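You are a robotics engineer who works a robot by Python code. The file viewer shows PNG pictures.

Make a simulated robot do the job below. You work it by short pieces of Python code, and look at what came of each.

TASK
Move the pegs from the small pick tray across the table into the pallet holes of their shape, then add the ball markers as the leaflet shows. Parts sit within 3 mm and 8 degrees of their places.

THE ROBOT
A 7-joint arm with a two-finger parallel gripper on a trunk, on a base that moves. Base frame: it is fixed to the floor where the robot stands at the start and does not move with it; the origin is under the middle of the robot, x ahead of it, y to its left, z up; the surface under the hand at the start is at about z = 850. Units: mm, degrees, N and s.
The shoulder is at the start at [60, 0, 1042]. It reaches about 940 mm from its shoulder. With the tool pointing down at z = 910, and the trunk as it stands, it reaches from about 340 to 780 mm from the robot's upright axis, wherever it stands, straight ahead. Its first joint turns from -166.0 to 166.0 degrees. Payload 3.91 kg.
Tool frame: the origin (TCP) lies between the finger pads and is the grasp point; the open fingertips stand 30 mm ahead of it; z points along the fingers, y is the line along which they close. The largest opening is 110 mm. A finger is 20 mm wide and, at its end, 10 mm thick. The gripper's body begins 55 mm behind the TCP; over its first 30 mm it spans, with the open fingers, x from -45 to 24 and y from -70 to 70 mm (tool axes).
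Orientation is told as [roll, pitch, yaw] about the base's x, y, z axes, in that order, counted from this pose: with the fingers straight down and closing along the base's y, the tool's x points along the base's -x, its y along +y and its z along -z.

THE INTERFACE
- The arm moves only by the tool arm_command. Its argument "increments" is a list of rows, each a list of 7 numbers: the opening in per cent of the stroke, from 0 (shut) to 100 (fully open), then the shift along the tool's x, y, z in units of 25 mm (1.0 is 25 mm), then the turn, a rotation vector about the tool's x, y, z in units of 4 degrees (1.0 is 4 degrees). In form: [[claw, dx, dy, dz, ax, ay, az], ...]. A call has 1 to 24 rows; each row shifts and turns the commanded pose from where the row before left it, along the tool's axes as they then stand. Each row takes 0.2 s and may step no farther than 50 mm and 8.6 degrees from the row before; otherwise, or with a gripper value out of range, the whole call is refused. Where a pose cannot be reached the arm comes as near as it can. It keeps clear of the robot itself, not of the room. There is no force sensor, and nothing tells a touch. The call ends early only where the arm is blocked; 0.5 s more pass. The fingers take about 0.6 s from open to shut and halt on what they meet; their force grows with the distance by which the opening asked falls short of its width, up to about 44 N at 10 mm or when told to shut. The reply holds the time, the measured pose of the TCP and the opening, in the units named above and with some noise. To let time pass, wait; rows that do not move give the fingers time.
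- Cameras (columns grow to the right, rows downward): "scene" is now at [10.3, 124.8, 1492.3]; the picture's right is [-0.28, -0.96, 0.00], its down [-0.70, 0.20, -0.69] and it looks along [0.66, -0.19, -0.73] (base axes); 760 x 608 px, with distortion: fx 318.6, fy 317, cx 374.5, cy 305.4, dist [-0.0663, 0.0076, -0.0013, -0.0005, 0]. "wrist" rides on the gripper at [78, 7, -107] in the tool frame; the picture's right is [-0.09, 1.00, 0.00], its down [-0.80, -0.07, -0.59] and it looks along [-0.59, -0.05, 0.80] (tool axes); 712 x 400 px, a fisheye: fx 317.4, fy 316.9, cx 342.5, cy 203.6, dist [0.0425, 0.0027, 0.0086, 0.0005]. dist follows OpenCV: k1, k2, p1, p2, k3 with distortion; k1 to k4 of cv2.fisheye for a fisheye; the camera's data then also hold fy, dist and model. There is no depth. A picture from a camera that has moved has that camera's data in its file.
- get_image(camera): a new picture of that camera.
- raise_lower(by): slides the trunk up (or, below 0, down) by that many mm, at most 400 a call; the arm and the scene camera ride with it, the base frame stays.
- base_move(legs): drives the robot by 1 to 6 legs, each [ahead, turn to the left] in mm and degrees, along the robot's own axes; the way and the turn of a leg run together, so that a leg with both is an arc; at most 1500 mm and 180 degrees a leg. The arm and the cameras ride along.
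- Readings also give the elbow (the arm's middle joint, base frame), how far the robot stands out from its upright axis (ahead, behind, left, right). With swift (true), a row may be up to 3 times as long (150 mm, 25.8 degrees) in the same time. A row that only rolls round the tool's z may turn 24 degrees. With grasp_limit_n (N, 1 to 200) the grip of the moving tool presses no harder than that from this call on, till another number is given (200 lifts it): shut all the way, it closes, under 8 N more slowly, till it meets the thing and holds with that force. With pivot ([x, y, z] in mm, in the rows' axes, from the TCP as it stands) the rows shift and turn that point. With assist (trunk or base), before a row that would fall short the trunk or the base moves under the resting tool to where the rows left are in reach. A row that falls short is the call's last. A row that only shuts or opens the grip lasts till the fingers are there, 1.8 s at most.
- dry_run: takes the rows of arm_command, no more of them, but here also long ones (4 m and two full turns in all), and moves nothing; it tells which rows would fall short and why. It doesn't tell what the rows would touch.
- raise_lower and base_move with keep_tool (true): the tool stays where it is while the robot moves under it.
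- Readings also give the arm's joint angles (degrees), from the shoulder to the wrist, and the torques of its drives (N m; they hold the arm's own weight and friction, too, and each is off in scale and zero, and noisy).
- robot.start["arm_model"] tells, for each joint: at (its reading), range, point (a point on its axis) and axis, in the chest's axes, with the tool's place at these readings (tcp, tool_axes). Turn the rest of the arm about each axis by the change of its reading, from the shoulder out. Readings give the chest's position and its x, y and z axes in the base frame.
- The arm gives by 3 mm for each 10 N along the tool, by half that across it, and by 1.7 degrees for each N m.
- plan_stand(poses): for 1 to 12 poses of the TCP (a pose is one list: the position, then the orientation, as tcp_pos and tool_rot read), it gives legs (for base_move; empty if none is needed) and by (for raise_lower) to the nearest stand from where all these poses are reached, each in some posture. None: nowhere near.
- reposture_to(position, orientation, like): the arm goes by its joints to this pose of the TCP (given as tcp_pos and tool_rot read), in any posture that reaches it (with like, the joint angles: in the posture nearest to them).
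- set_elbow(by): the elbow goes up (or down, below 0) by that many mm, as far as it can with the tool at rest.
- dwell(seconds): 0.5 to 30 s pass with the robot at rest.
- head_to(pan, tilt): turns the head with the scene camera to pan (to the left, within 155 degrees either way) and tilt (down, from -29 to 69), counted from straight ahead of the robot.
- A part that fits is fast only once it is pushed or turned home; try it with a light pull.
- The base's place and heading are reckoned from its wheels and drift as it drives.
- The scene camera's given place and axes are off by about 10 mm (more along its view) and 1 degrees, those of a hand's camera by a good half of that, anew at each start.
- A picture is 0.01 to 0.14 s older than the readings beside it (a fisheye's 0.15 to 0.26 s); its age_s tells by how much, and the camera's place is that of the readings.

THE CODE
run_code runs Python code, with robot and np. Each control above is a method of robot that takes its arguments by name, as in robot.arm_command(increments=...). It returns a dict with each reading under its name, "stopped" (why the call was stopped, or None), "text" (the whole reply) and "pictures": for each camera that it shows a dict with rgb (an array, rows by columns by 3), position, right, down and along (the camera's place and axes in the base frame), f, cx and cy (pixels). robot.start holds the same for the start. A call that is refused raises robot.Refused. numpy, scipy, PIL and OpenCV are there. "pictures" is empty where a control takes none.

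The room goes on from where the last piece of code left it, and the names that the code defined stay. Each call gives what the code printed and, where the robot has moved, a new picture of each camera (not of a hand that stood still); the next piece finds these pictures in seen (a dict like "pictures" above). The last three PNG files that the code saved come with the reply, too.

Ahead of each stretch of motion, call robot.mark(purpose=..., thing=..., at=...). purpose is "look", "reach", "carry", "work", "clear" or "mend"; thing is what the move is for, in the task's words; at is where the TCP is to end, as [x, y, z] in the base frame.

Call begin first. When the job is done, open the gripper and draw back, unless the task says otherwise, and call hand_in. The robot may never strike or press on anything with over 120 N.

Request:
begin()

```text
The code runs in /workdir/runs/start0.
time_s: 0.0
tcp_pos: [284.6, -209.6, 1191.5]
tool_rot: [0.0, 0.0, 0.0]
gripper_width: 110.1
joint angles: [-3.8, -16.1, -36.8, 112.1, -9.7, 81.0, -30.4]
joint torques: [0.05, -2.4, 1.53, -8.39, -0.04, 0.05, -0.04]
elbow: [-14.3, -27.9, 1415.8]
trunk travel left (down, up): [-487.0, 123.0]
robot x, y, heading: [-1.1, -2.2, -0.0]
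stands out: [339.0, 250.0, 258.0, 281.0]
chest position: [-0.0, 0.6, 1042.2]
chest axes: [[1.0, 0.0, 0.0], [0.0, 1.0, 0.0], [0.0, 0.0, 1.0]]
head pan, tilt: [-16.2, 46.6]
at 0 s; pictures: scene, wrist
```

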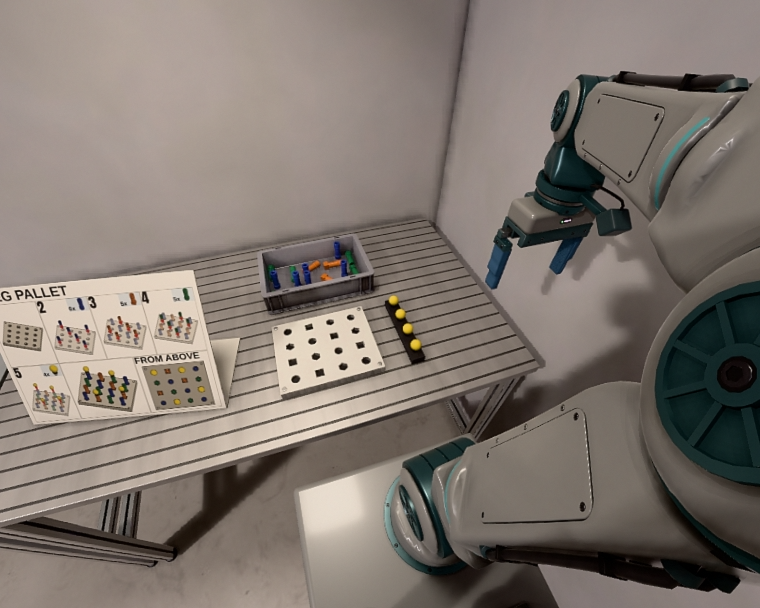

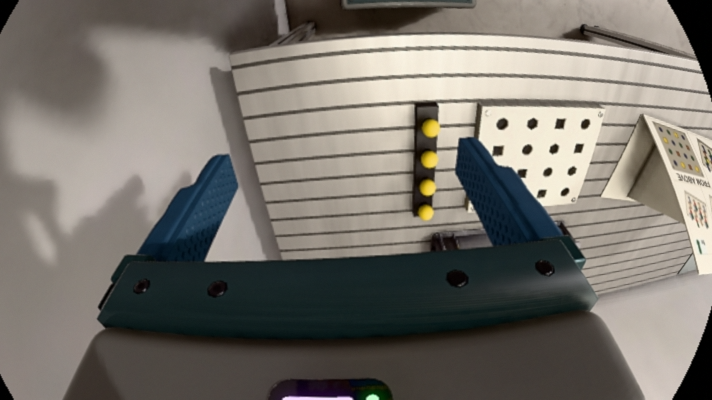

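```python
import cv2, json
from PIL import Image
S=robot.start
for k,v in S.items():
    if k!='pictures': print(k,':',v)
for c,p in S['pictures'].items():
    print(c,{k:(v if k!='rgb' else v.shape) for k,v in p.items()})
def save(a,name): Image.fromarray(a).save(name)
def crop(a,x0,y0,x1,y1,s,name):
    b=cv2.resize(a[y0:y1,x0:x1],None,fx=s,fy=s,interpolation=cv2.INTER_CUBIC); save(b,name); return b
a=S['pictures']['scene']['rgb']
crop(a,0,260,250,430,5,'a.png');crop(a,245,220,440,410,6,'b.png')
print([m for m in dir(robot) if not m.startswith('_')])
```

```text
stopped : None
text : time_s: 0.0
tcp_pos: [284.6, -209.6, 1191.5]
tool_rot: [0.0, 0.0, 0.0]
gripper_width: 110.1
joint angles: [-3.8, -16.1, -36.8, 112.1, -9.7, 81.0, -30.4]
joint torques: [0.05, -2.4, 1.53, -8.39, -0.04, 0.05, -0.04]
elbow: [-14.3, -27.9, 1415.8]
trunk travel left (down, up): [-487.0, 123.0]
robot x, y, heading: [-1.1, -2.2, -0.0]
stands out: [339.0, 250.0, 258.0, 281.0]
chest position: [-0.0, 0.6, 1042.2]
chest axes: [[1.0, 0.0, 0.0], [0.0, 1.0, 0.0], [0.0, 0.0, 1.0]]
head pan, tilt: [-16.2, 46.6]
time_s : 0.0
tcp_pos : [284.6, -209.6, 1191.5]
tool_rot : [0.0, 0.0, 0.0]
gripper_width : 110.1
joint angles : [-3.8, -16.1, -36.8, 112.1, -9.7, 81.0, -30.4]
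joint torques : [0.05, -2.4, 1.53, -8.39, -0.04, 0.05, -0.04]
elbow : [-14.3, -27.9, 1415.8]
trunk travel left (down, up) : [-487.0, 123.0]
robot x, y, heading : [-1.1, -2.2, -0.0]
stands out : [339.0, 250.0, 258.0, 281.0]
chest position : [-0.0, 0.6, 1042.2]
chest axes : [[1.0, 0.0, 0.0], [0.0, 1.0, 0.0], [0.0, 0.0, 1.0]]
head pan, tilt : [-16.2, 46.6]
arm_model : {'at': [-3.79, -16.07, -36.83, 112.13, -9.67, 80.98, -30.41], 'range': [[-164.0, 164.0], [-84.0, 118.0], [-147.0, 147.0], [2.0, 147.0], [-164.0, 164.0], [-115.0, 115.0], [-172.0, 172.0]], 'point': [[60.0, 0.0, -159.9], [60.0, 0.0, 0.1], [28.5, -2.1, 109.6], [-14.4, -27.7, 373.6], [82.8, -92.1, 392.8], [285.5, -211.1, 355.5], [285.5, -211.1, 285.5]], 'axis': [[0.0, 0.0, -1.0], [-0.0662, 0.9978, 0.0], [-0.2762, -0.0183, 0.9609], [0.5218, 0.8368, 0.166], [0.8517, -0.5, -0.1568], [0.5063, 0.8624, 0.0001], [0.0, 0.0001, -1.0]], 'slides': [False, False, False, False, False, False, False], 'tcp': [285.5, -211.1, 150.5], 'tool_axes': [[-1.0, 0.0001, 0.0], [0.0001, 1.0, 0.0001], [0.0, 0.0001, -1.0]]}
scene {'position': array([  10.3,  124.8, 1492.3]), 'right': array([-0.279 , -0.9603,  0.    ]), 'down': array([-0.6974,  0.2026, -0.6874]), 'along': array([ 0.6601, -0.1918, -0.7263]), 'f': 318.6, 'cx': 374.5, 'cy': 305.4, 'fy': 317.0, 'dist': array([-0.0663,  0.0076, -0.0013, -0.0005,  0.    ]), 'model': 'radial', 'age_s': 0.098, 'rgb': (608, 760, 3)}
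wrist {'position': array([ 207.6, -205.5, 1299.4]), 'right': array([0.087 , 0.9962, 0.0014]), 'down': array([ 0.8016, -0.0708,  0.5937]), 'along': array([ 0.5916, -0.0505, -0.8047]), 'f': 317.4, 'cx': 342.5, 'cy': 203.6, 'fy': 316.9, 'dist': array([0.0425, 0.0027, 0.0086, 0.0005]), 'model': 'fisheye', 'age_s': 0.245, 'rgb': (400, 712, 3)}
['Refused', 'start']
at 0 s; pictures: a.png, b.png
```

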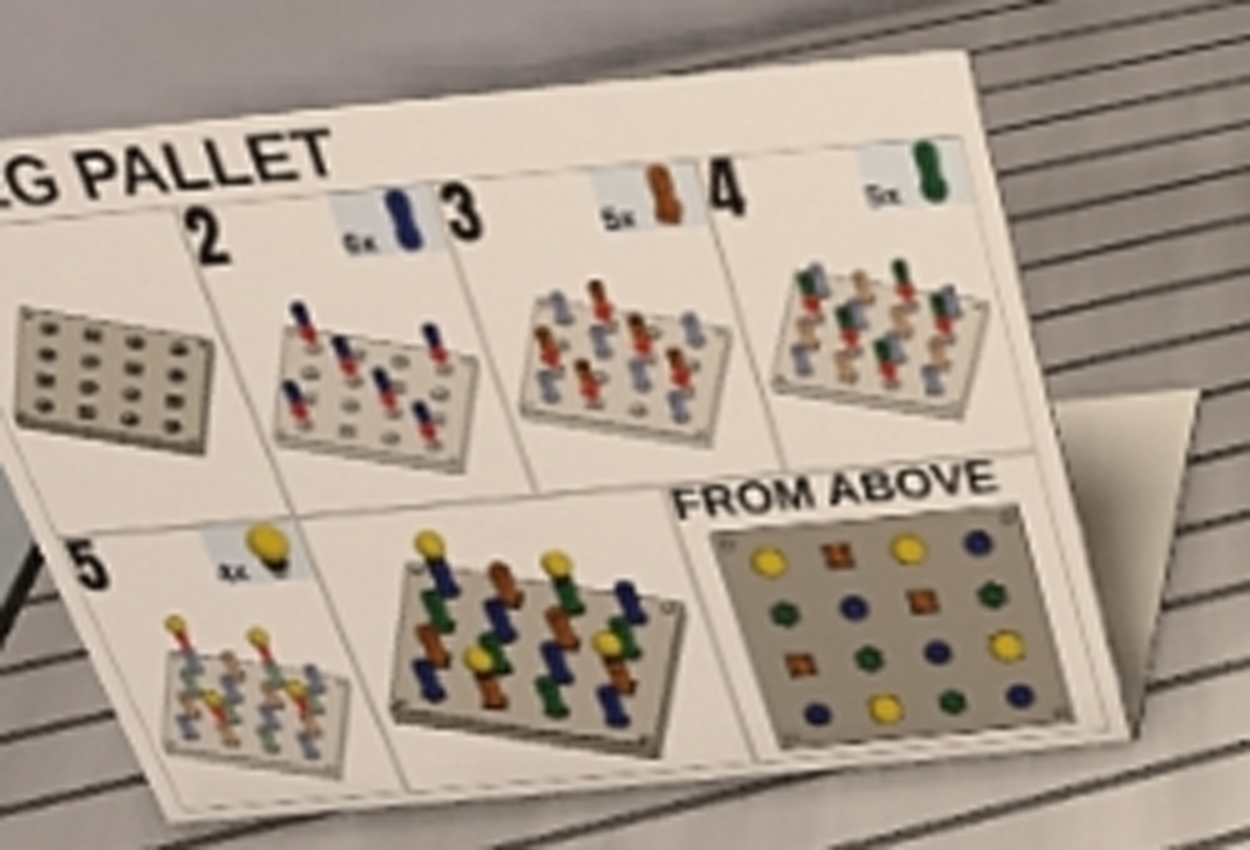

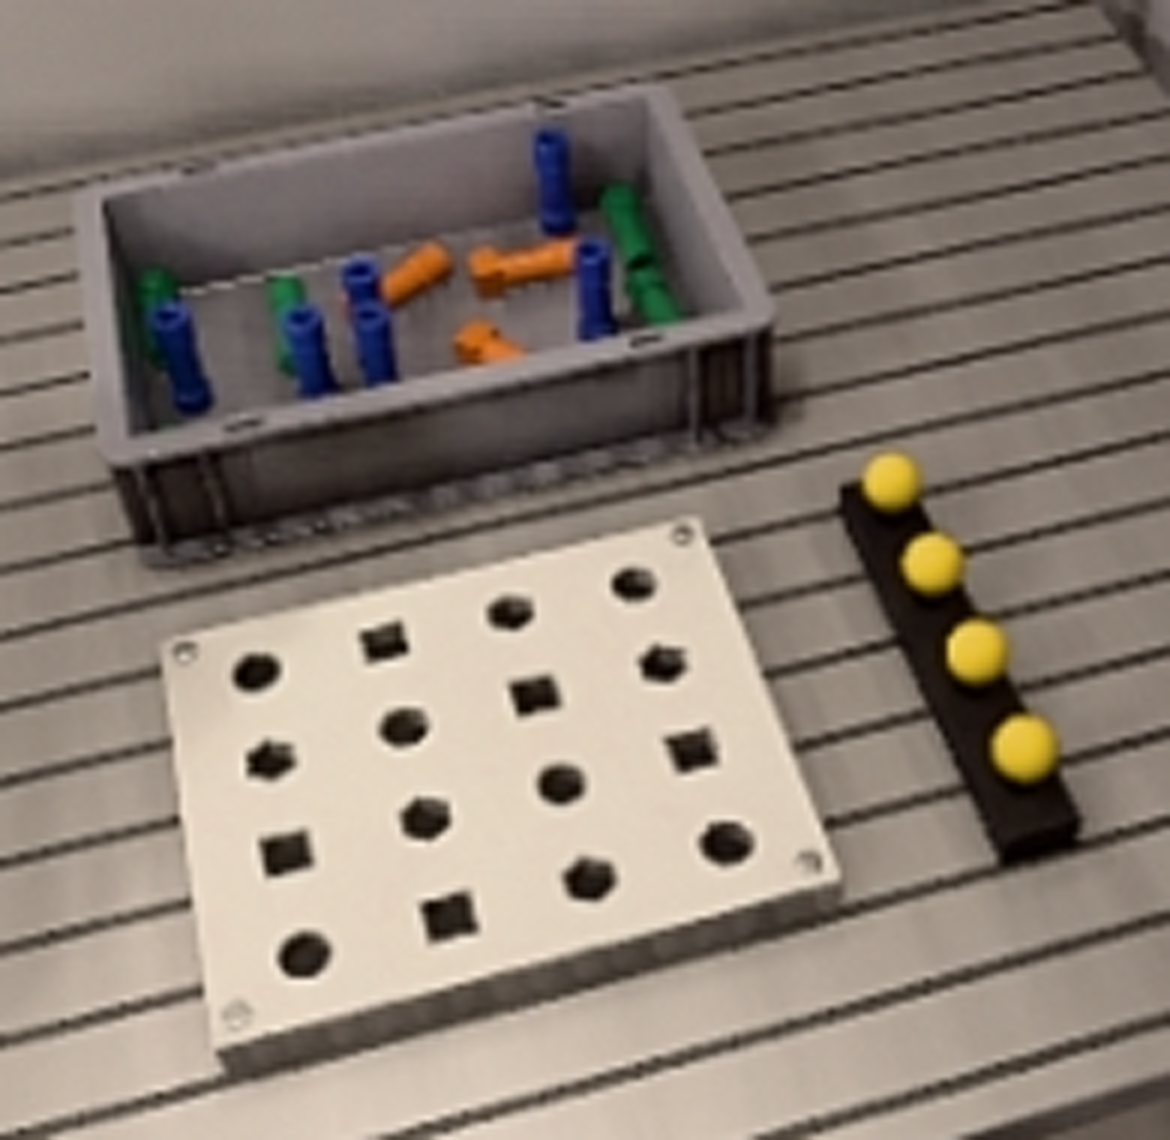

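```python
from scipy.spatial.transform import Rotation as Rot
from scipy.optimize import least_squares
np.set_printoptions(precision=2,suppress=True,linewidth=160)
def grab(cam,n=6):
    acc=None
    for i in range(n):
        r=robot.get_image(camera=cam); p=r['pictures'][cam]
        acc=p['rgb'].astype(np.float32) if acc is None else acc+p['rgb']
    q=dict(p); q['rgb']=np.clip(acc/n+.5,0,255).astype(np.uint8); q['f32']=acc/n
    q['read']={k:v for k,v in r.items() if k not in('pictures','text')}
    return q
def camR(p): return np.array([p['right'],p['down'],p['along']]).T
def ray_c(p,uv):
    uv=np.array(uv,float).reshape(-1,1,2)
    K=np.array([[p['f'],0,p['cx']],[0,p['fy'],p['cy']],[0,0,1]])
    if p['model']=='fisheye':
        x=(uv[:,0,0]-p['cx'])/p['f'];y=(uv[:,0,1]-p['cy'])/p['fy'];td=np.hypot(x,y)+1e-12;t=td.copy();k=p['dist']
        for i in range(12):
            t=t-(t*(1+k[0]*t**2+k[1]*t**4+k[2]*t**6+k[3]*t**8)-td)/(1+3*k[0]*t**2+5*k[1]*t**4+7*k[2]*t**6+9*k[3]*t**8)
        d=np.c_[np.sin(t)*x/td,np.sin(t)*y/td,np.cos(t)]
    else:
        n=cv2.undistortPointsIter(uv,K,np.array(p['dist'],float),None,None,(3,50,1e-9))[:,0]
        d=np.c_[n,np.ones(len(n))]; d/=np.linalg.norm(d,axis=1)[:,None]
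    return d
def ray(p,uv): return ray_c(p,uv)@camR(p).T
def onz(p,uv,z):
    d=ray(p,uv);o=np.array(p['position']);return o+d*((z-o[2])/d[:,2])[:,None]
def proj_c(p,c):
    k=p['dist']
    if p['model']=='fisheye':
        r=np.hypot(c[:,0],c[:,1])+1e-12;t=np.arctan2(r,c[:,2]);td=t*(1+k[0]*t**2+k[1]*t**4+k[2]*t**6+k[3]*t**8)
        x=c[:,0]/r*td;y=c[:,1]/r*td
    else:
        a=c[:,0]/c[:,2];b=c[:,1]/c[:,2];r2=a*a+b*b;g=1+k[0]*r2+k[1]*r2**2+k[4]*r2**3
        x=a*g+2*k[2]*a*b+k[3]*(r2+2*a*a);y=b*g+k[2]*(r2+2*b*b)+2*k[3]*a*b
    return np.c_[x*p['f']+p['cx'],y*p['fy']+p['cy']]
def proj(p,P):
    return proj_c(p,(np.array(P,float).reshape(-1,3)-p['position'])@camR(p))
sc0=grab('scene',10);w0=grab('wrist',10)
print(sc0['read'])
print(w0['position'],w0['right'])
crop(sc0['rgb'],250,225,385,325,9,'a.png');crop(w0['rgb'],400,90,620,260,5,'b.png');crop(sc0['rgb'],0,270,225,430,6,'c.png')
def cc(u,v,x0,y0,s): return ((u+.5)/s-.5+x0,(v+.5)/s-.5+y0)
pts=[cc(u,v,245,220,6) for u,v in [(162,640),(700,516),(840,875),(217,1047),(255,672),(632,583),(727,843),(305,955)]]
print(onz(sc0,pts,870))
pts=[cc(u,v,245,220,6) for u,v in [(75,190),(670,85),(775,305),(100,455)]]
print(onz(sc0,pts,925))
```

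```text
{'stopped': None, 'taken': ''}
[ 207.6 -205.5 1299.4] [0.09 1.   0.  ]
[[578.28 232.83 870.  ]
 [585.16  -5.14 870.  ]
 [387.06  -8.7  870.  ]
 [378.97 227.05 870.  ]
 [549.68 196.22 870.  ]
 [554.47  33.3  870.  ]
 [413.15  28.84 870.  ]
 [408.29 191.98 870.  ]]
[[835.49 246.81 925.  ]
 [839.76 -56.74 925.  ]
 [653.78 -60.03 925.  ]
 [639.99 242.23 925.  ]]
at 0 s; pictures: a.png, b.png, c.png
```

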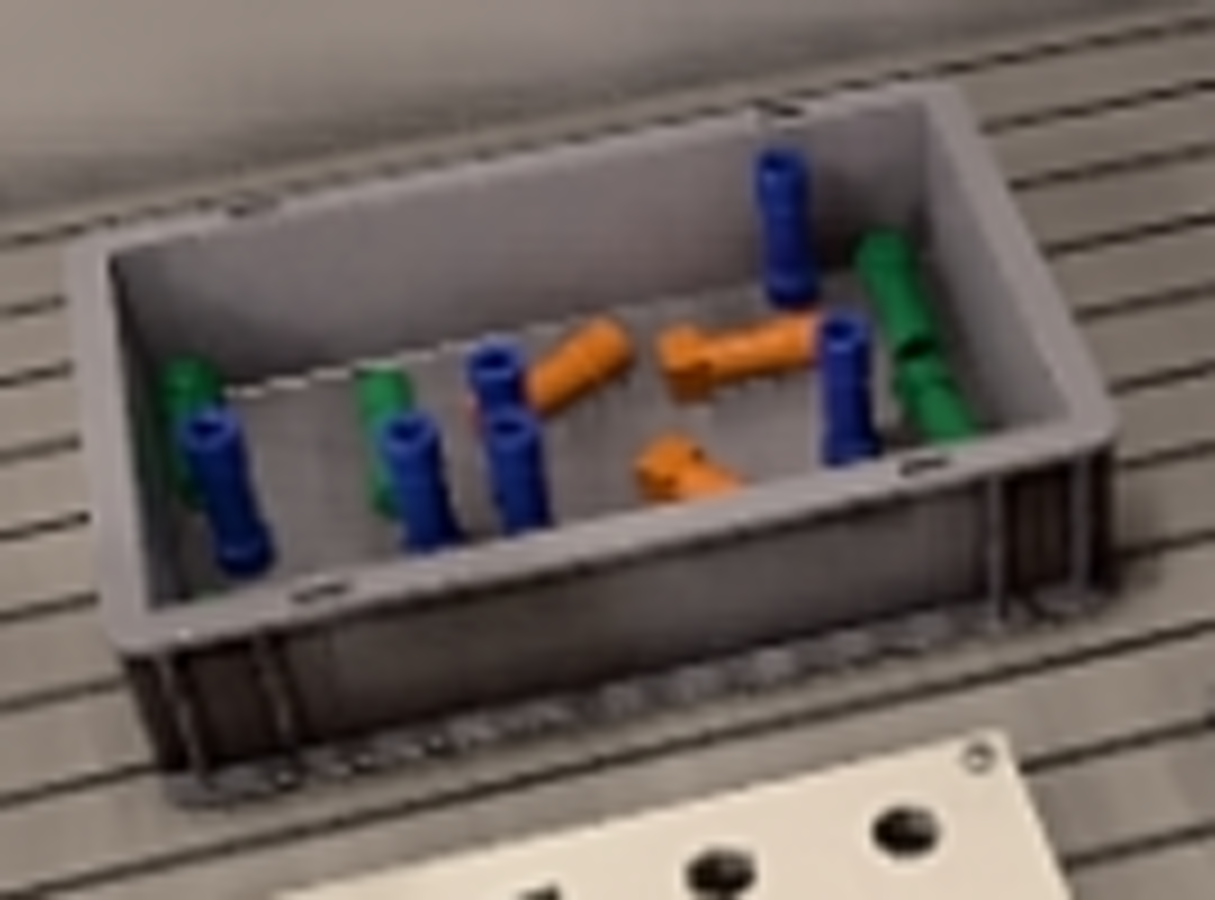

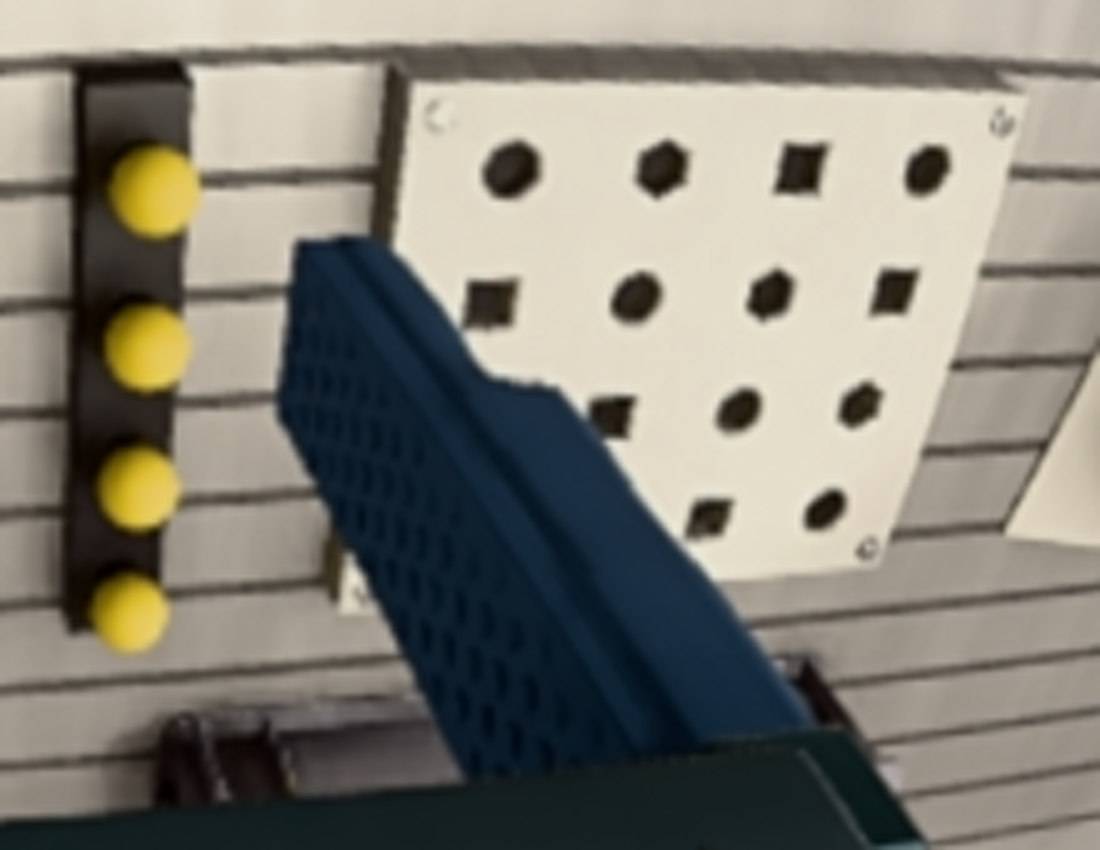

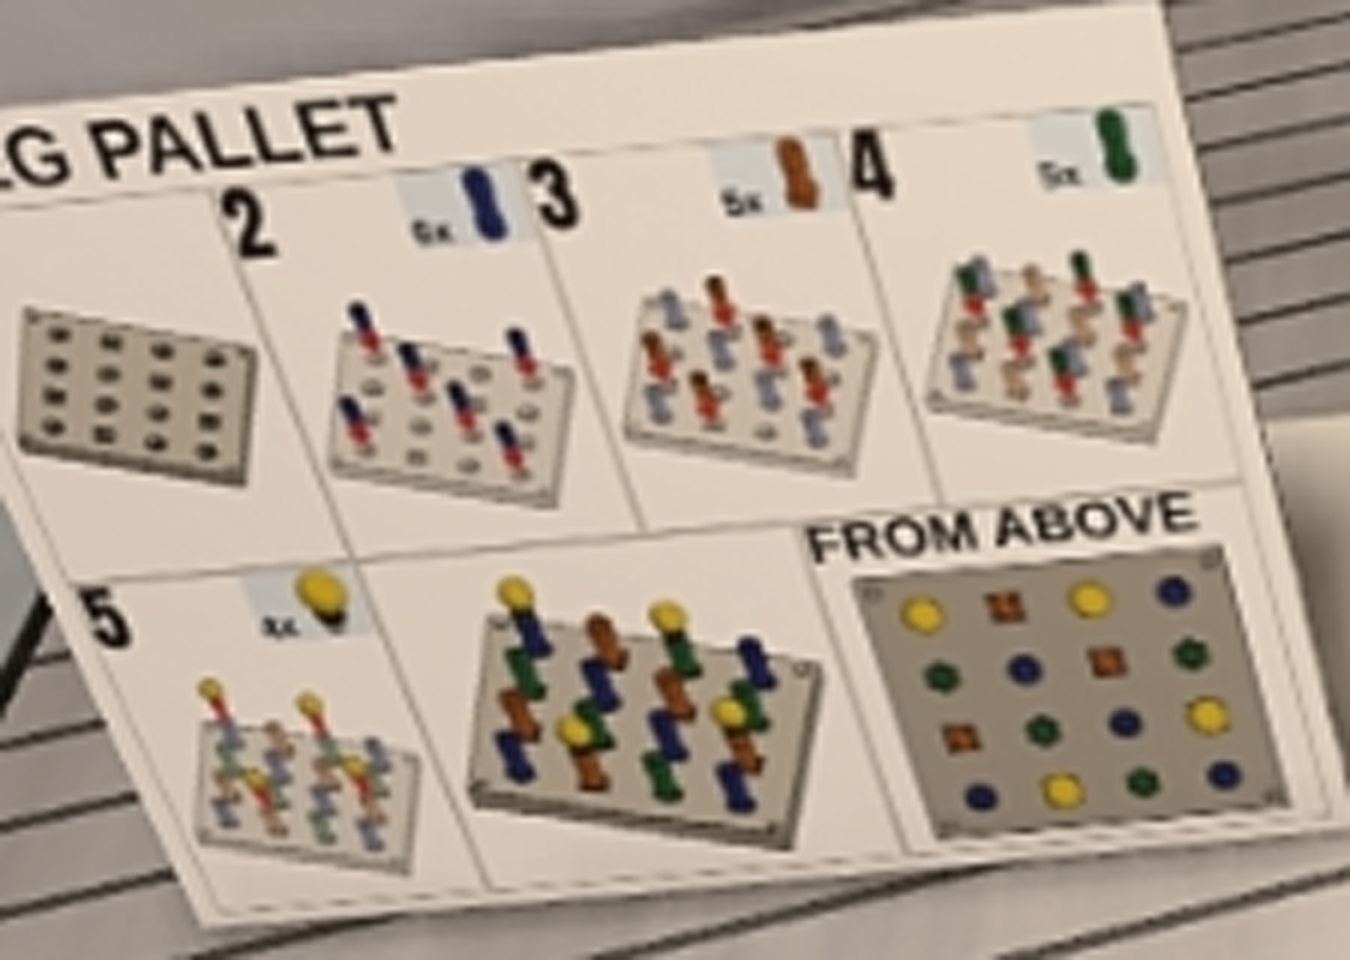

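```python
crop(sc0['rgb'],260,340,600,608,4,'a.png');crop(sc0['rgb'],470,140,660,300,6,'b.png')
print('table',onz(sc0,[(538,364),(0,519),(300,436),(429,218),(200,256)],850))
for z in (650,700,750,800,850): print(z,proj(sc0,[60,0,z]),onz(sc0,[(296,490),(400,460),(310,600)],z).round(0).tolist())
print('wrist',onz(w0,[(230,54),(400,34),(600,42)],850))
AM=S['arm_model'];AP=np.array(AM['point']);AX=np.array(AM['axis']);AX/=np.linalg.norm(AX,axis=1)[:,None];Q0=np.array(AM['at']);RNG=np.array(AM['range'])
def fk(q,full=False):
    R=np.eye(3);t=np.zeros(3);ps=[];ax=[]
    for i in range(7):
        ps.append(R@AP[i]+t);ax.append(R@AX[i])
        Ri=cv2.Rodrigues(AX[i]*np.radians(q[i]-Q0[i]))[0]
        t=R@(AP[i]-Ri@AP[i])+t;R=R@Ri
    p=R@np.array(AM['tcp'])+t;Rt=R@np.array(AM['tool_axes']).T
    return (p,Rt,np.array(ps),np.array(ax)) if full else (p,Rt)
for e in (2,10,20,30,60,90,120,140,147):
    q=Q0.copy();q[3]=e;p,R,ps,ax=fk(q,True);print(e,np.linalg.norm(ps[5]-ps[1]))
print(fk(np.zeros(7),True))
```

```text
table [[ 296.71 -367.92  850.  ]
 [ 265.39  759.16  850.  ]
 [ 285.27  201.5   850.  ]
 [ 976.16 -370.89  850.  ]
 [ 974.64  450.39  850.  ]]
650 [[422.85 541.23]] [[242.0, 253.0, 650.0], [240.0, -9.0, 650.0], [27.0, 254.0, 650.0]]
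700 [[425.67 538.43]] [[228.0, 245.0, 700.0], [226.0, -1.0, 700.0], [26.0, 246.0, 700.0]]
750 [[428.84 535.29]] [[214.0, 238.0, 750.0], [212.0, 7.0, 750.0], [25.0, 239.0, 750.0]]
800 [[432.42 531.72]] [[200.0, 230.0, 800.0], [199.0, 15.0, 800.0], [24.0, 231.0, 800.0]]
850 [[436.51 527.64]] [[187.0, 222.0, 850.0], [185.0, 23.0, 850.0], [23.0, 223.0, 850.0]]
wrist [[ 262.23 -369.    850.  ]
 [ 260.42 -131.42  850.  ]
 [ 255.43  201.92  850.  ]]
2 731.1395081901901
10 733.7477222947651
20 731.989501026288
30 724.6697238782821
60 670.1110362523967
90 569.9975366345585
120 431.22813532970486
140 321.9370822823835
147 281.28182574826917
(array([ 60.12,  -0.05, 935.03]), array([[ 1., -0.,  0.],
       [ 0.,  1., -0.],
       [-0.,  0.,  1.]]), array([[  60.  ,    0.  , -159.9 ],
       [  60.  ,    0.  ,    0.1 ],
       [  59.97,   -0.01,  114.06],
       [  97.85,   -0.  ,  380.06],
       [  60.11,    0.  ,  492.04],
       [  60.11,   -0.01,  730.03],
       [  60.11,   -0.02,  800.03]]), array([[ 0.,  0., -1.],
       [-0.,  1.,  0.],
       [-0.,  0.,  1.],
       [-0.,  1.,  0.],
       [ 0., -0.,  1.],
       [-0.,  1.,  0.],
       [ 0., -0.,  1.]]))
at 0 s; pictures: a.png, b.png
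```

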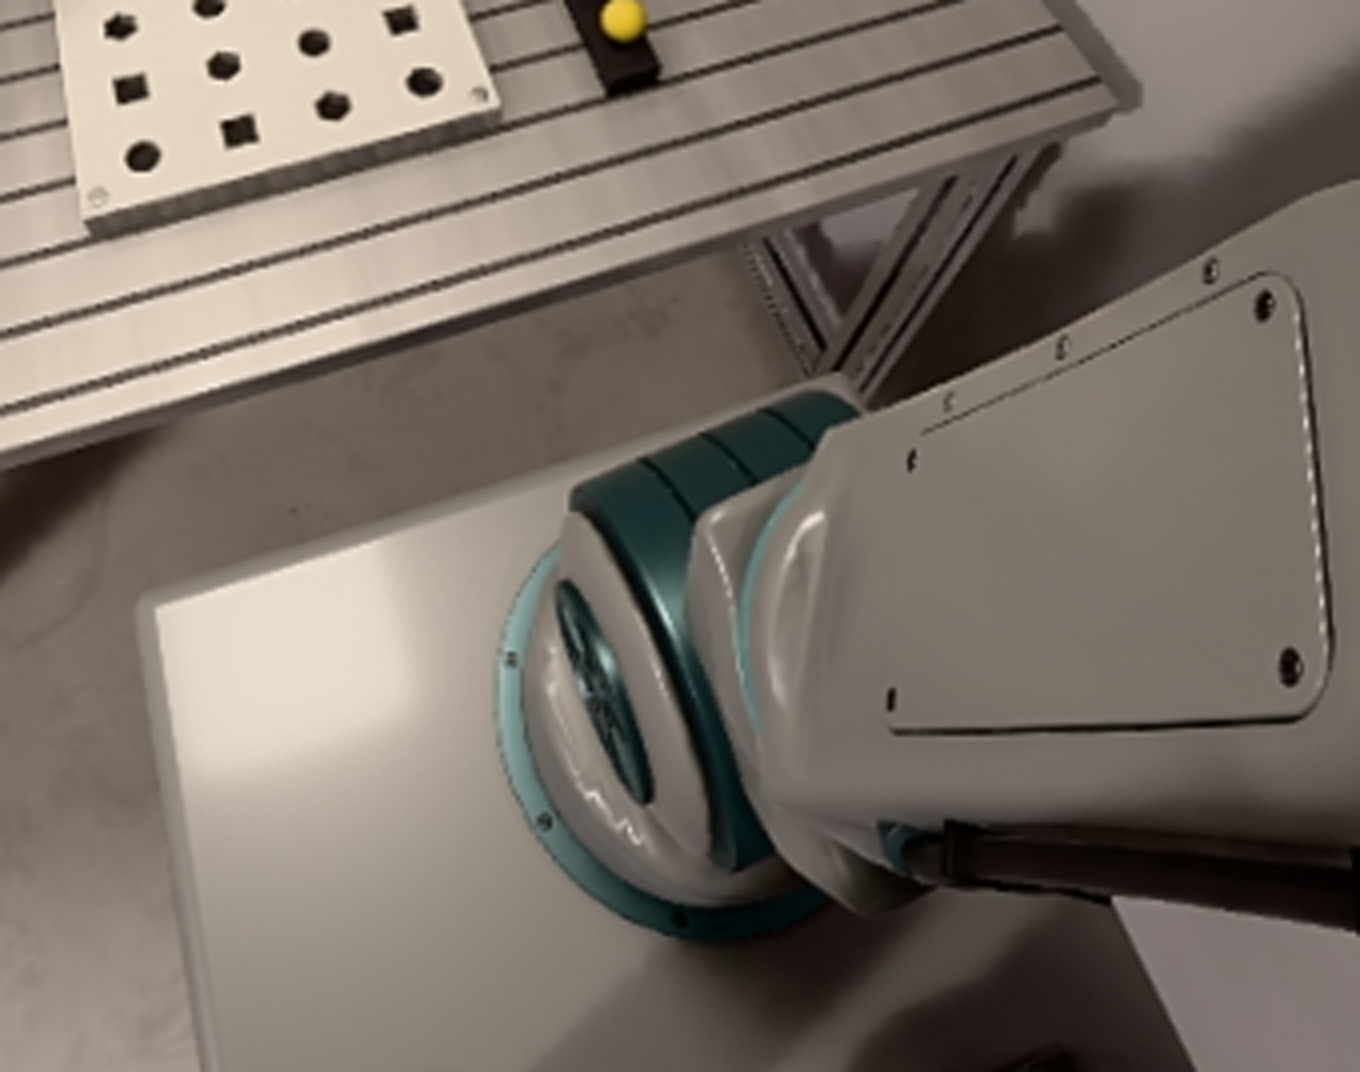

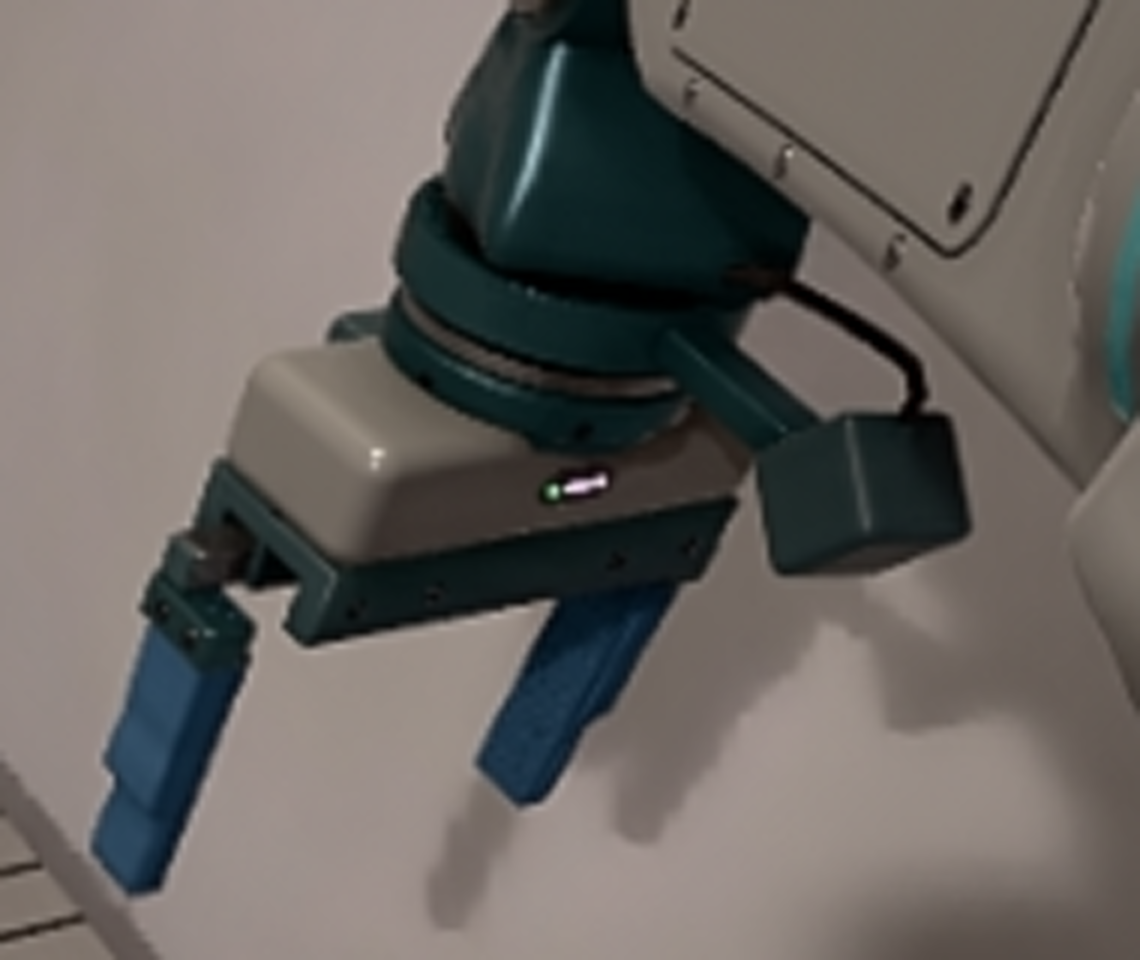

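```python
def blobc(p,uv,rad=7):
    g=p['f32'].mean(2);u,v=int(round(uv[0])),int(round(uv[1]))
    w=g[v-rad:v+rad+1,u-rad:u+rad+1];bg=np.percentile(w,80);
    m=np.clip((bg*0.9-w)/(bg*0.9-bg*0.5),0,1)
    yy,xx=np.mgrid[-rad:rad+1,-rad:rad+1];m=m*(np.hypot(xx,yy)<=rad+.5)
    return np.array([u+(m*xx).sum()/m.sum(),v+(m*yy).sum()/m.sum()])
sH={(0,0):(255,672),(0,1):(384,641),(0,2):(510,612),(0,3):(632,583),(1,0):(271,760),(1,1):(403,726),(1,2):(535,695),(1,3):(662,663),(2,0):(287,853),(2,1):(426,818),(2,2):(561,784),(2,3):(692,750),(3,0):(305,955),(3,1):(449,916),(3,2):(590,879),(3,3):(727,843)}
sH={k:blobc(sc0,cc(*v,245,220,6)) for k,v in sH.items()}
wH={(3,3):(512,168),(3,2):(662,168),(3,1):(802,168),(3,0):(927,170),(2,2):(636,298),(2,1):(770,294),(2,0):(894,292),(1,1):(738,410),(1,0):(859,404),(0,0):(825,509)}
wH={k:blobc(w0,cc(*v,400,90,5),8) for k,v in wH.items()}
def grid(g,keys):
    x,y,z,a,px,py=g;c,s=np.cos(a),np.sin(a);L=np.array([[(1.5-r)*px,(1.5-k)*py] for r,k in keys])
    return np.c_[x+c*L[:,0]-s*L[:,1],y+s*L[:,0]+c*L[:,1],np.full(len(L),z)]
def corr(p,d):
    R=camR(p);R2=R@cv2.Rodrigues(np.radians(d[3:]))[0];q=dict(p);q['position']=p['position']+R@d[:3];q['right'],q['down'],q['along']=R2.T;return q
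def res(x):
    s=corr(sc0,x[6:12]);w=corr(w0,x[12:18])
    return np.r_[((proj(s,grid(x[:6],sH))-np.array(list(sH.values())))/.15).ravel(),((proj(w,grid(x[:6],wH))-np.array(list(wH.values())))/.15).ravel(),x[6:9]/8,x[9:12]/.8,x[12:15]/4,x[15:18]/.4,(x[2]-870)/10]
f=least_squares(res,np.r_[480,110,870,0,47,54,np.zeros(12)]);print(f.x,np.degrees(f.x[3]),np.std(f.fun))
s0=corr(sc0,f.x[6:12]);G0=f.x[:6]
print('table',onz(s0,[(538,364),(0,519),(300,436),(429,218),(200,256)],850))
for z in (500,550,600,650,700): print(z,onz(s0,[(294,489),(470,433)],z).round(0).tolist())
print('tray rim',onz(s0,[cc(u,v,250,225,9) for u,v in [(63,245),(960,78),(1120,425),(100,645)]],920))
print('tray foot',onz(s0,[cc(u,v,250,225,9) for u,v in [(175,810),(1115,605)]],850))
print('blue tops',onz(s0,[cc(u,v,250,225,9) for u,v in [(210,428),(411,432),(495,363),(511,428),(780,163),(845,328)]],912))
print('lying',onz(s0,[cc(u,v,250,225,9) for u,v in [(190,375),(385,380),(615,340),(675,365),(815,330),(660,465),(880,250),(915,350)]],862))
print('balls',onz(s0,[cc(u,v,245,220,6) for u,v in [(891,482),(932,563),(977,652),(1025,748)]],890))
```

```text
[458.58 100.68 873.65   0.01  45.87  53.75   5.5    3.92  -6.13  -0.7    0.9    0.62   1.     1.     2.01   0.03  -0.3   -0.37] 0.5185859072538057 0.470881581719201
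table [[ 270.16 -375.45  850.  ]
 [ 259.82  749.    850.  ]
 [ 269.28  192.65  850.  ]
 [ 935.02 -384.2   850.  ]
 [ 947.99  423.75  850.  ]]
500 [[268.0, 272.0, 500.0], [265.0, -279.0, 500.0]]
550 [[255.0, 264.0, 550.0], [252.0, -259.0, 550.0]]
600 [[241.0, 256.0, 600.0], [239.0, -239.0, 600.0]]
650 [[228.0, 249.0, 650.0], [226.0, -219.0, 650.0]]
700 [[215.0, 241.0, 700.0], [212.0, -198.0, 700.0]]
tray rim [[814.25 228.81 920.  ]
 [817.93 -75.05 920.  ]
 [627.39 -74.01 920.  ]
 [622.36 228.33 920.  ]]
tray foot [[620.11 224.07 850.  ]
 [621.05 -70.59 850.  ]]
blue tops [[717.31 191.18 912.  ]
 [696.94 131.9  912.  ]
 [722.08 102.16 912.  ]
 [689.67 102.17 912.  ]
 [798.76  -6.46 912.  ]
 [706.4   -7.05 912.  ]]
lying [[808.75 201.39 862.  ]
 [786.13 137.72 862.  ]
 [783.94  59.05 862.  ]
 [764.67  41.88 862.  ]
 [768.9   -7.95 862.  ]
 [715.87  56.48 862.  ]
 [805.8  -40.15 862.  ]
 [748.33 -38.23 862.  ]]
balls [[ 538.44  -98.98  890.  ]
 [ 488.69  -99.64  890.  ]
 [ 438.17 -100.3   890.  ]
 [ 388.01 -100.78  890.  ]]
at 0 s; pictures: none, as the robot has not moved
```

```python
R0=np.diag([-1.,1,-1])
def rv(v): return Rot.from_rotvec(np.radians(v)).as_matrix()
def rpy2R(r): return Rot.from_euler('xyz',r,degrees=True).as_matrix()@R0
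def R2rpy(R): return Rot.from_matrix(R@R0.T).as_euler('xyz',degrees=True)
def rvec(R): return np.degrees(Rot.from_matrix(R).as_rotvec())
def ang(A,B): return np.linalg.norm(rvec(A.T@B))
CMD={'p':np.array([285.5,-211.1,1192.5]),'R':R0.copy(),'g':110.}
LOG=[];LAST={'r':S}
def mkrows(poses,p0=None,R_0=None):
    p=CMD['p'] if p0 is None else p0;R=CMD['R'] if R_0 is None else R_0;rows=[]
    for (q,Q,g) in poses:
        rows.append([float(np.clip(g/1.1,0,100))]+[float(v) for v in R.T@(q-p)/25]+[float(v) for v in rvec(R.T@Q)/4]);p,R=q,Q
    return rows
def path(wps,v=42,w=7.5,blend=25,end=0.35,start=0.5,p0=None,R_0=None,g0=None):
    """wps: list of (p,R,g[,v]); returns poses for rows, corners rounded, eased at both ends"""
    P=[CMD['p'] if p0 is None else p0];Rs=[CMD['R'] if R_0 is None else R_0];G=[CMD['g'] if g0 is None else g0];V=[]
    for wp in wps: P.append(np.array(wp[0],float));Rs.append(wp[1]);G.append(wp[2]);V.append(wp[3] if len(wp)>3 else v)
    T=[max(np.linalg.norm(P[i+1]-P[i])/V[i],ang(Rs[i],Rs[i+1])/w,1e-3) for i in range(len(V))]
    C=np.r_[0,np.cumsum(T)]
    def lin(t):
        i=min(max(np.searchsorted(C,t)-1,0),len(T)-1);s=np.clip((t-C[i])/T[i],0,1)
        return P[i]+(P[i+1]-P[i])*s,Rs[i]@rv(rvec(Rs[i].T@Rs[i+1])*s),G[i]+(G[i+1]-G[i])*s
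    def at(t):
        for i in range(1,len(T)):
            b=min(blend/max(min(V[i-1],V[i]),1),T[i-1]/2,T[i]/2)
            if b>1e-6 and abs(t-C[i])<b:
                s=(t-C[i]+b)/(2*b);a=lin(C[i]-b+s*b);c=lin(C[i]+s*b)
                return a[0]+(c[0]-a[0])*s,a[1]@rv(rvec(a[1].T@c[1])*s),a[2]+(c[2]-a[2])*s
        return lin(t)
    n=1
    while True:
        ws=np.ones(n)
        if n>1: ws[-1]=end
        if n>2: ws[0]=start
        if n>3: ws[-2]=(1+end)/2+.05
        if ws.sum()>=C[-1]-1e-6: break
        n+=1
    ts=np.cumsum(ws)/ws.sum()*C[-1]
    return [at(t) for t in ts]
def send(poses,quiet=False,**kw):
    r=None
    nch=int(np.ceil(len(poses)/24));sz=int(np.ceil(len(poses)/nch))
    for i in range(0,len(poses),sz):
        ch=poses[i:i+sz];r=robot.arm_command(increments=mkrows(ch),**kw)
        CMD.update(p=ch[-1][0].copy(),R=ch[-1][1].copy(),g=ch[-1][2]);LAST['r']=r
        LOG.append(dict(cp=CMD['p'].copy(),cR=CMD['R'].copy(),r={k:v for k,v in r.items() if k!='pictures'},cam={c:{k:v for k,v in p.items() if k!='rgb'} for c,p in r['pictures'].items()}))
        if r['stopped']: print('STOPPED',r['text']);raise RuntimeError('stopped')
    if not quiet: print('t',r['time_s'],'cmd',CMD['p'],R2rpy(CMD['R']),'meas',r['tcp_pos'],r['tool_rot'],'w',r['gripper_width'],'q',r['joint angles'],'chest',r['chest position'])
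    return r
def dry(poses):
    rows=mkrows(poses);r=robot.dry_run(increments=rows);print(r['text']);return r
A1=np.array([450,100,985.])
ps=path([(A1,R0,110)]);print(len(ps));dry(ps)
robot.mark(purpose='reach',thing='blue round peg (passing over the pallet)',at=[690,102,925])
r=send(ps);print(r['text'])
w1=grab('wrist',8);print(w1['position'],camR(w1))
save(cv2.resize(w1['rgb'],None,fx=2,fy=2,interpolation=cv2.INTER_CUBIC),'a.png')
```

```text
12
every row is in reach
t 2.9 cmd [450. 100. 985.] [0. 0. 0.] meas [450.2, 99.1, 983.7] [0.0, 0.0, 0.0] w 110.1 q [-21.5, 13.3, -8.1, 120.5, 2.5, 46.4, 11.9] chest [-0.0, 0.7, 1042.2]
time_s: 2.9
tcp_pos: [450.2, 99.1, 983.7]
tool_rot: [0.0, 0.0, 0.0]
gripper_width: 110.1
joint angles: [-21.5, 13.3, -8.1, 120.5, 2.5, 46.4, 11.9]
joint torques: [0.21, -13.29, -0.14, -6.71, 0.05, -0.04, -0.09]
elbow: [177.9, 41.0, 1401.0]
joints allow a turn about the tool's z of: [220.0, -250.0]
trunk travel left (down, up): [-487.0, 123.0]
robot x, y, heading: [-1.1, -2.2, -0.0]
stands out: [503.0, 250.0, 258.0, 258.0]
chest position: [-0.0, 0.7, 1042.2]
chest axes: [[1.0, 0.0, 0.0], [0.0, 1.0, -0.0001], [0.0, 0.0001, 1.0]]
head pan, tilt: [-16.2, 46.6]
[ 373.2  105.9 1091. ] [[ 0.09  0.8   0.59]
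 [ 1.   -0.07 -0.05]
 [-0.    0.59 -0.81]]
at 3 s; pictures: scene, wrist, a.png
```

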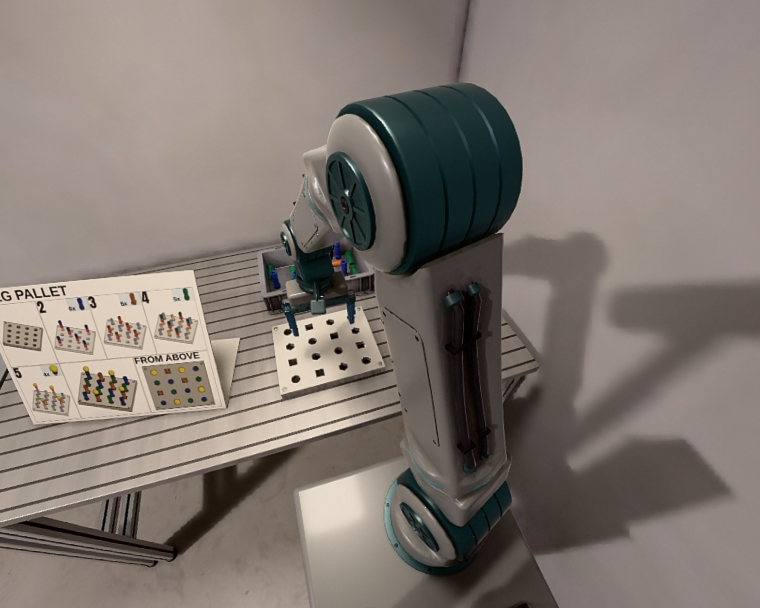

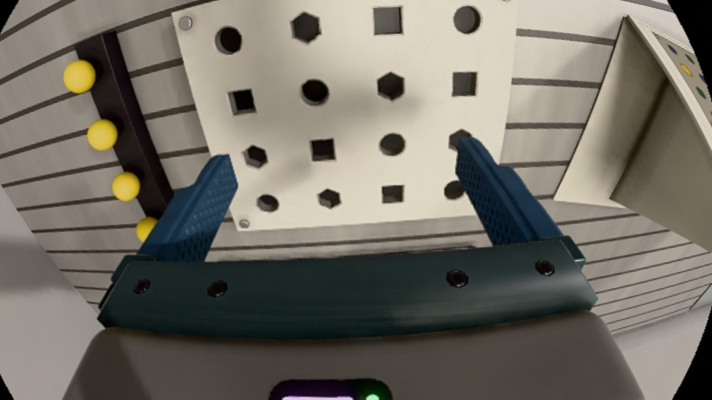

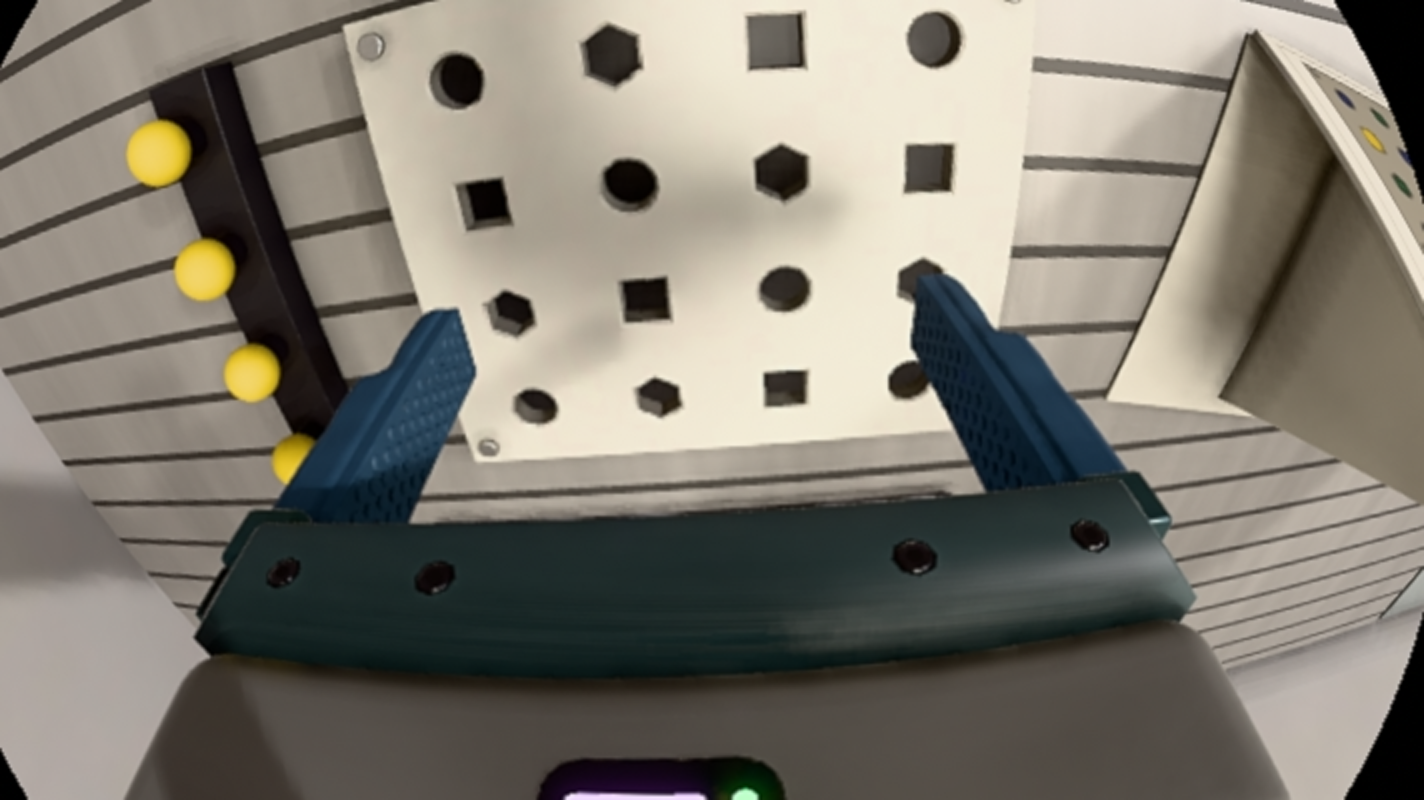

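```python
np.set_printoptions(precision=4)
print(camR(w0),camR(w1),rvec(camR(w1)@camR(w0).T))
np.set_printoptions(precision=2)
Rb=rv([0,9,0])@R0; print(Rb[:,2])
cam=np.array([652,80,1100.]);A2=cam-Rb@np.array([78,7,-107.]);print(A2)
ps=path([(A2,Rb,110)]);dry(ps)
r=send(ps)
w2=grab('wrist',8);print(w2['position'],w2['position']-Rb@np.array([78,7,-107.]),rvec(camR(w2)@camR(w1).T))
crop(w2['rgb'],110,0,610,280,3,'a.png')
```

```text
[[ 0.087   0.8016  0.5916]
 [ 0.9962 -0.0708 -0.0505]
 [ 0.0014  0.5937 -0.8047]] [[ 0.0887  0.8019  0.591 ]
 [ 0.9961 -0.0708 -0.0535]
 [-0.0011  0.5934 -0.805 ]] [-0.1395  0.0372 -0.0999]
[-0.16  0.   -0.99]
[712.3   73.   982.12]
every row is in reach
t 5.0 cmd [712.3   73.   982.12] [0. 9. 0.] meas [712.2, 72.6, 979.7] [0.1, 9.2, 0.1] w 110.1 q [-9.2, 56.8, -8.3, 45.4, 7.7, 87.3, 3.0] chest [0.1, 0.6, 1041.9]
[ 652.5   78.7 1099. ] [712.8   71.7  981.12] [0.06 9.06 0.07]
at 5 s; pictures: scene, wrist, a.png
```

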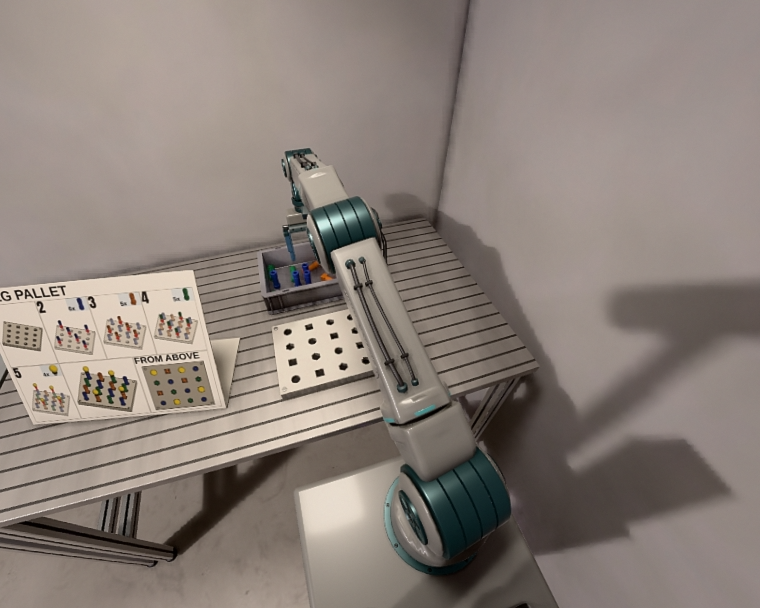

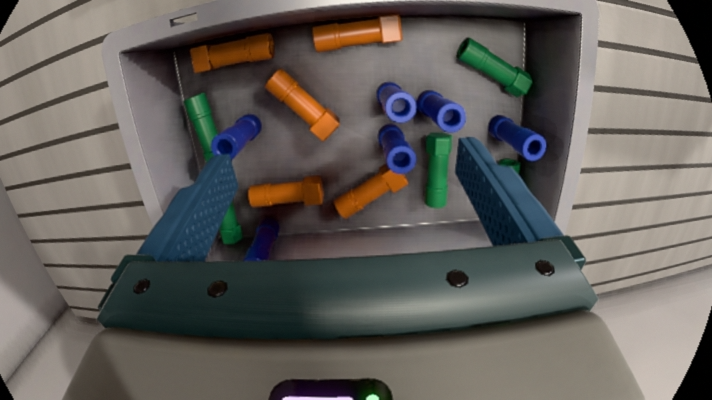

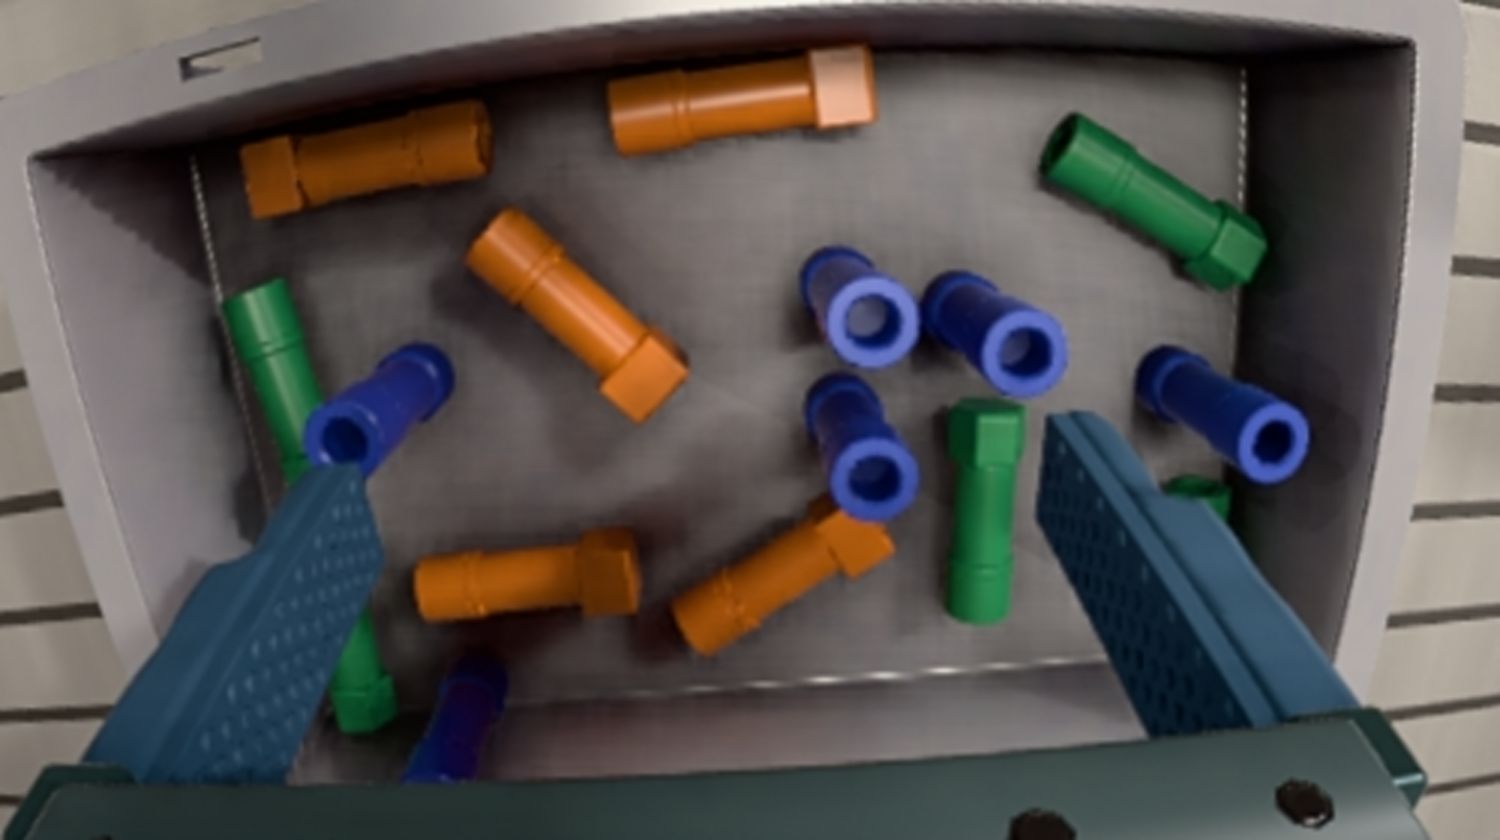

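```python
def enh(a,g=0.6): return (255*(np.clip(a,0,255)/255.)**g).astype(np.uint8)
fw=enh(w0['f32'])
b1=cv2.resize(fw[140:300,95:255],None,fx=5,fy=5,interpolation=cv2.INTER_CUBIC);b2=cv2.resize(fw[125:285,440:600],None,fx=5,fy=5,interpolation=cv2.INTER_CUBIC)
save(np.hstack([b1,b2]),'a.png')
crop(w1['rgb'],200,0,500,225,5,'b.png')
crop(enh(w2['f32'],.8),290,0,470,110,8,'c.png')
```

```text
at 5 s; pictures: a.png, b.png, c.png
```

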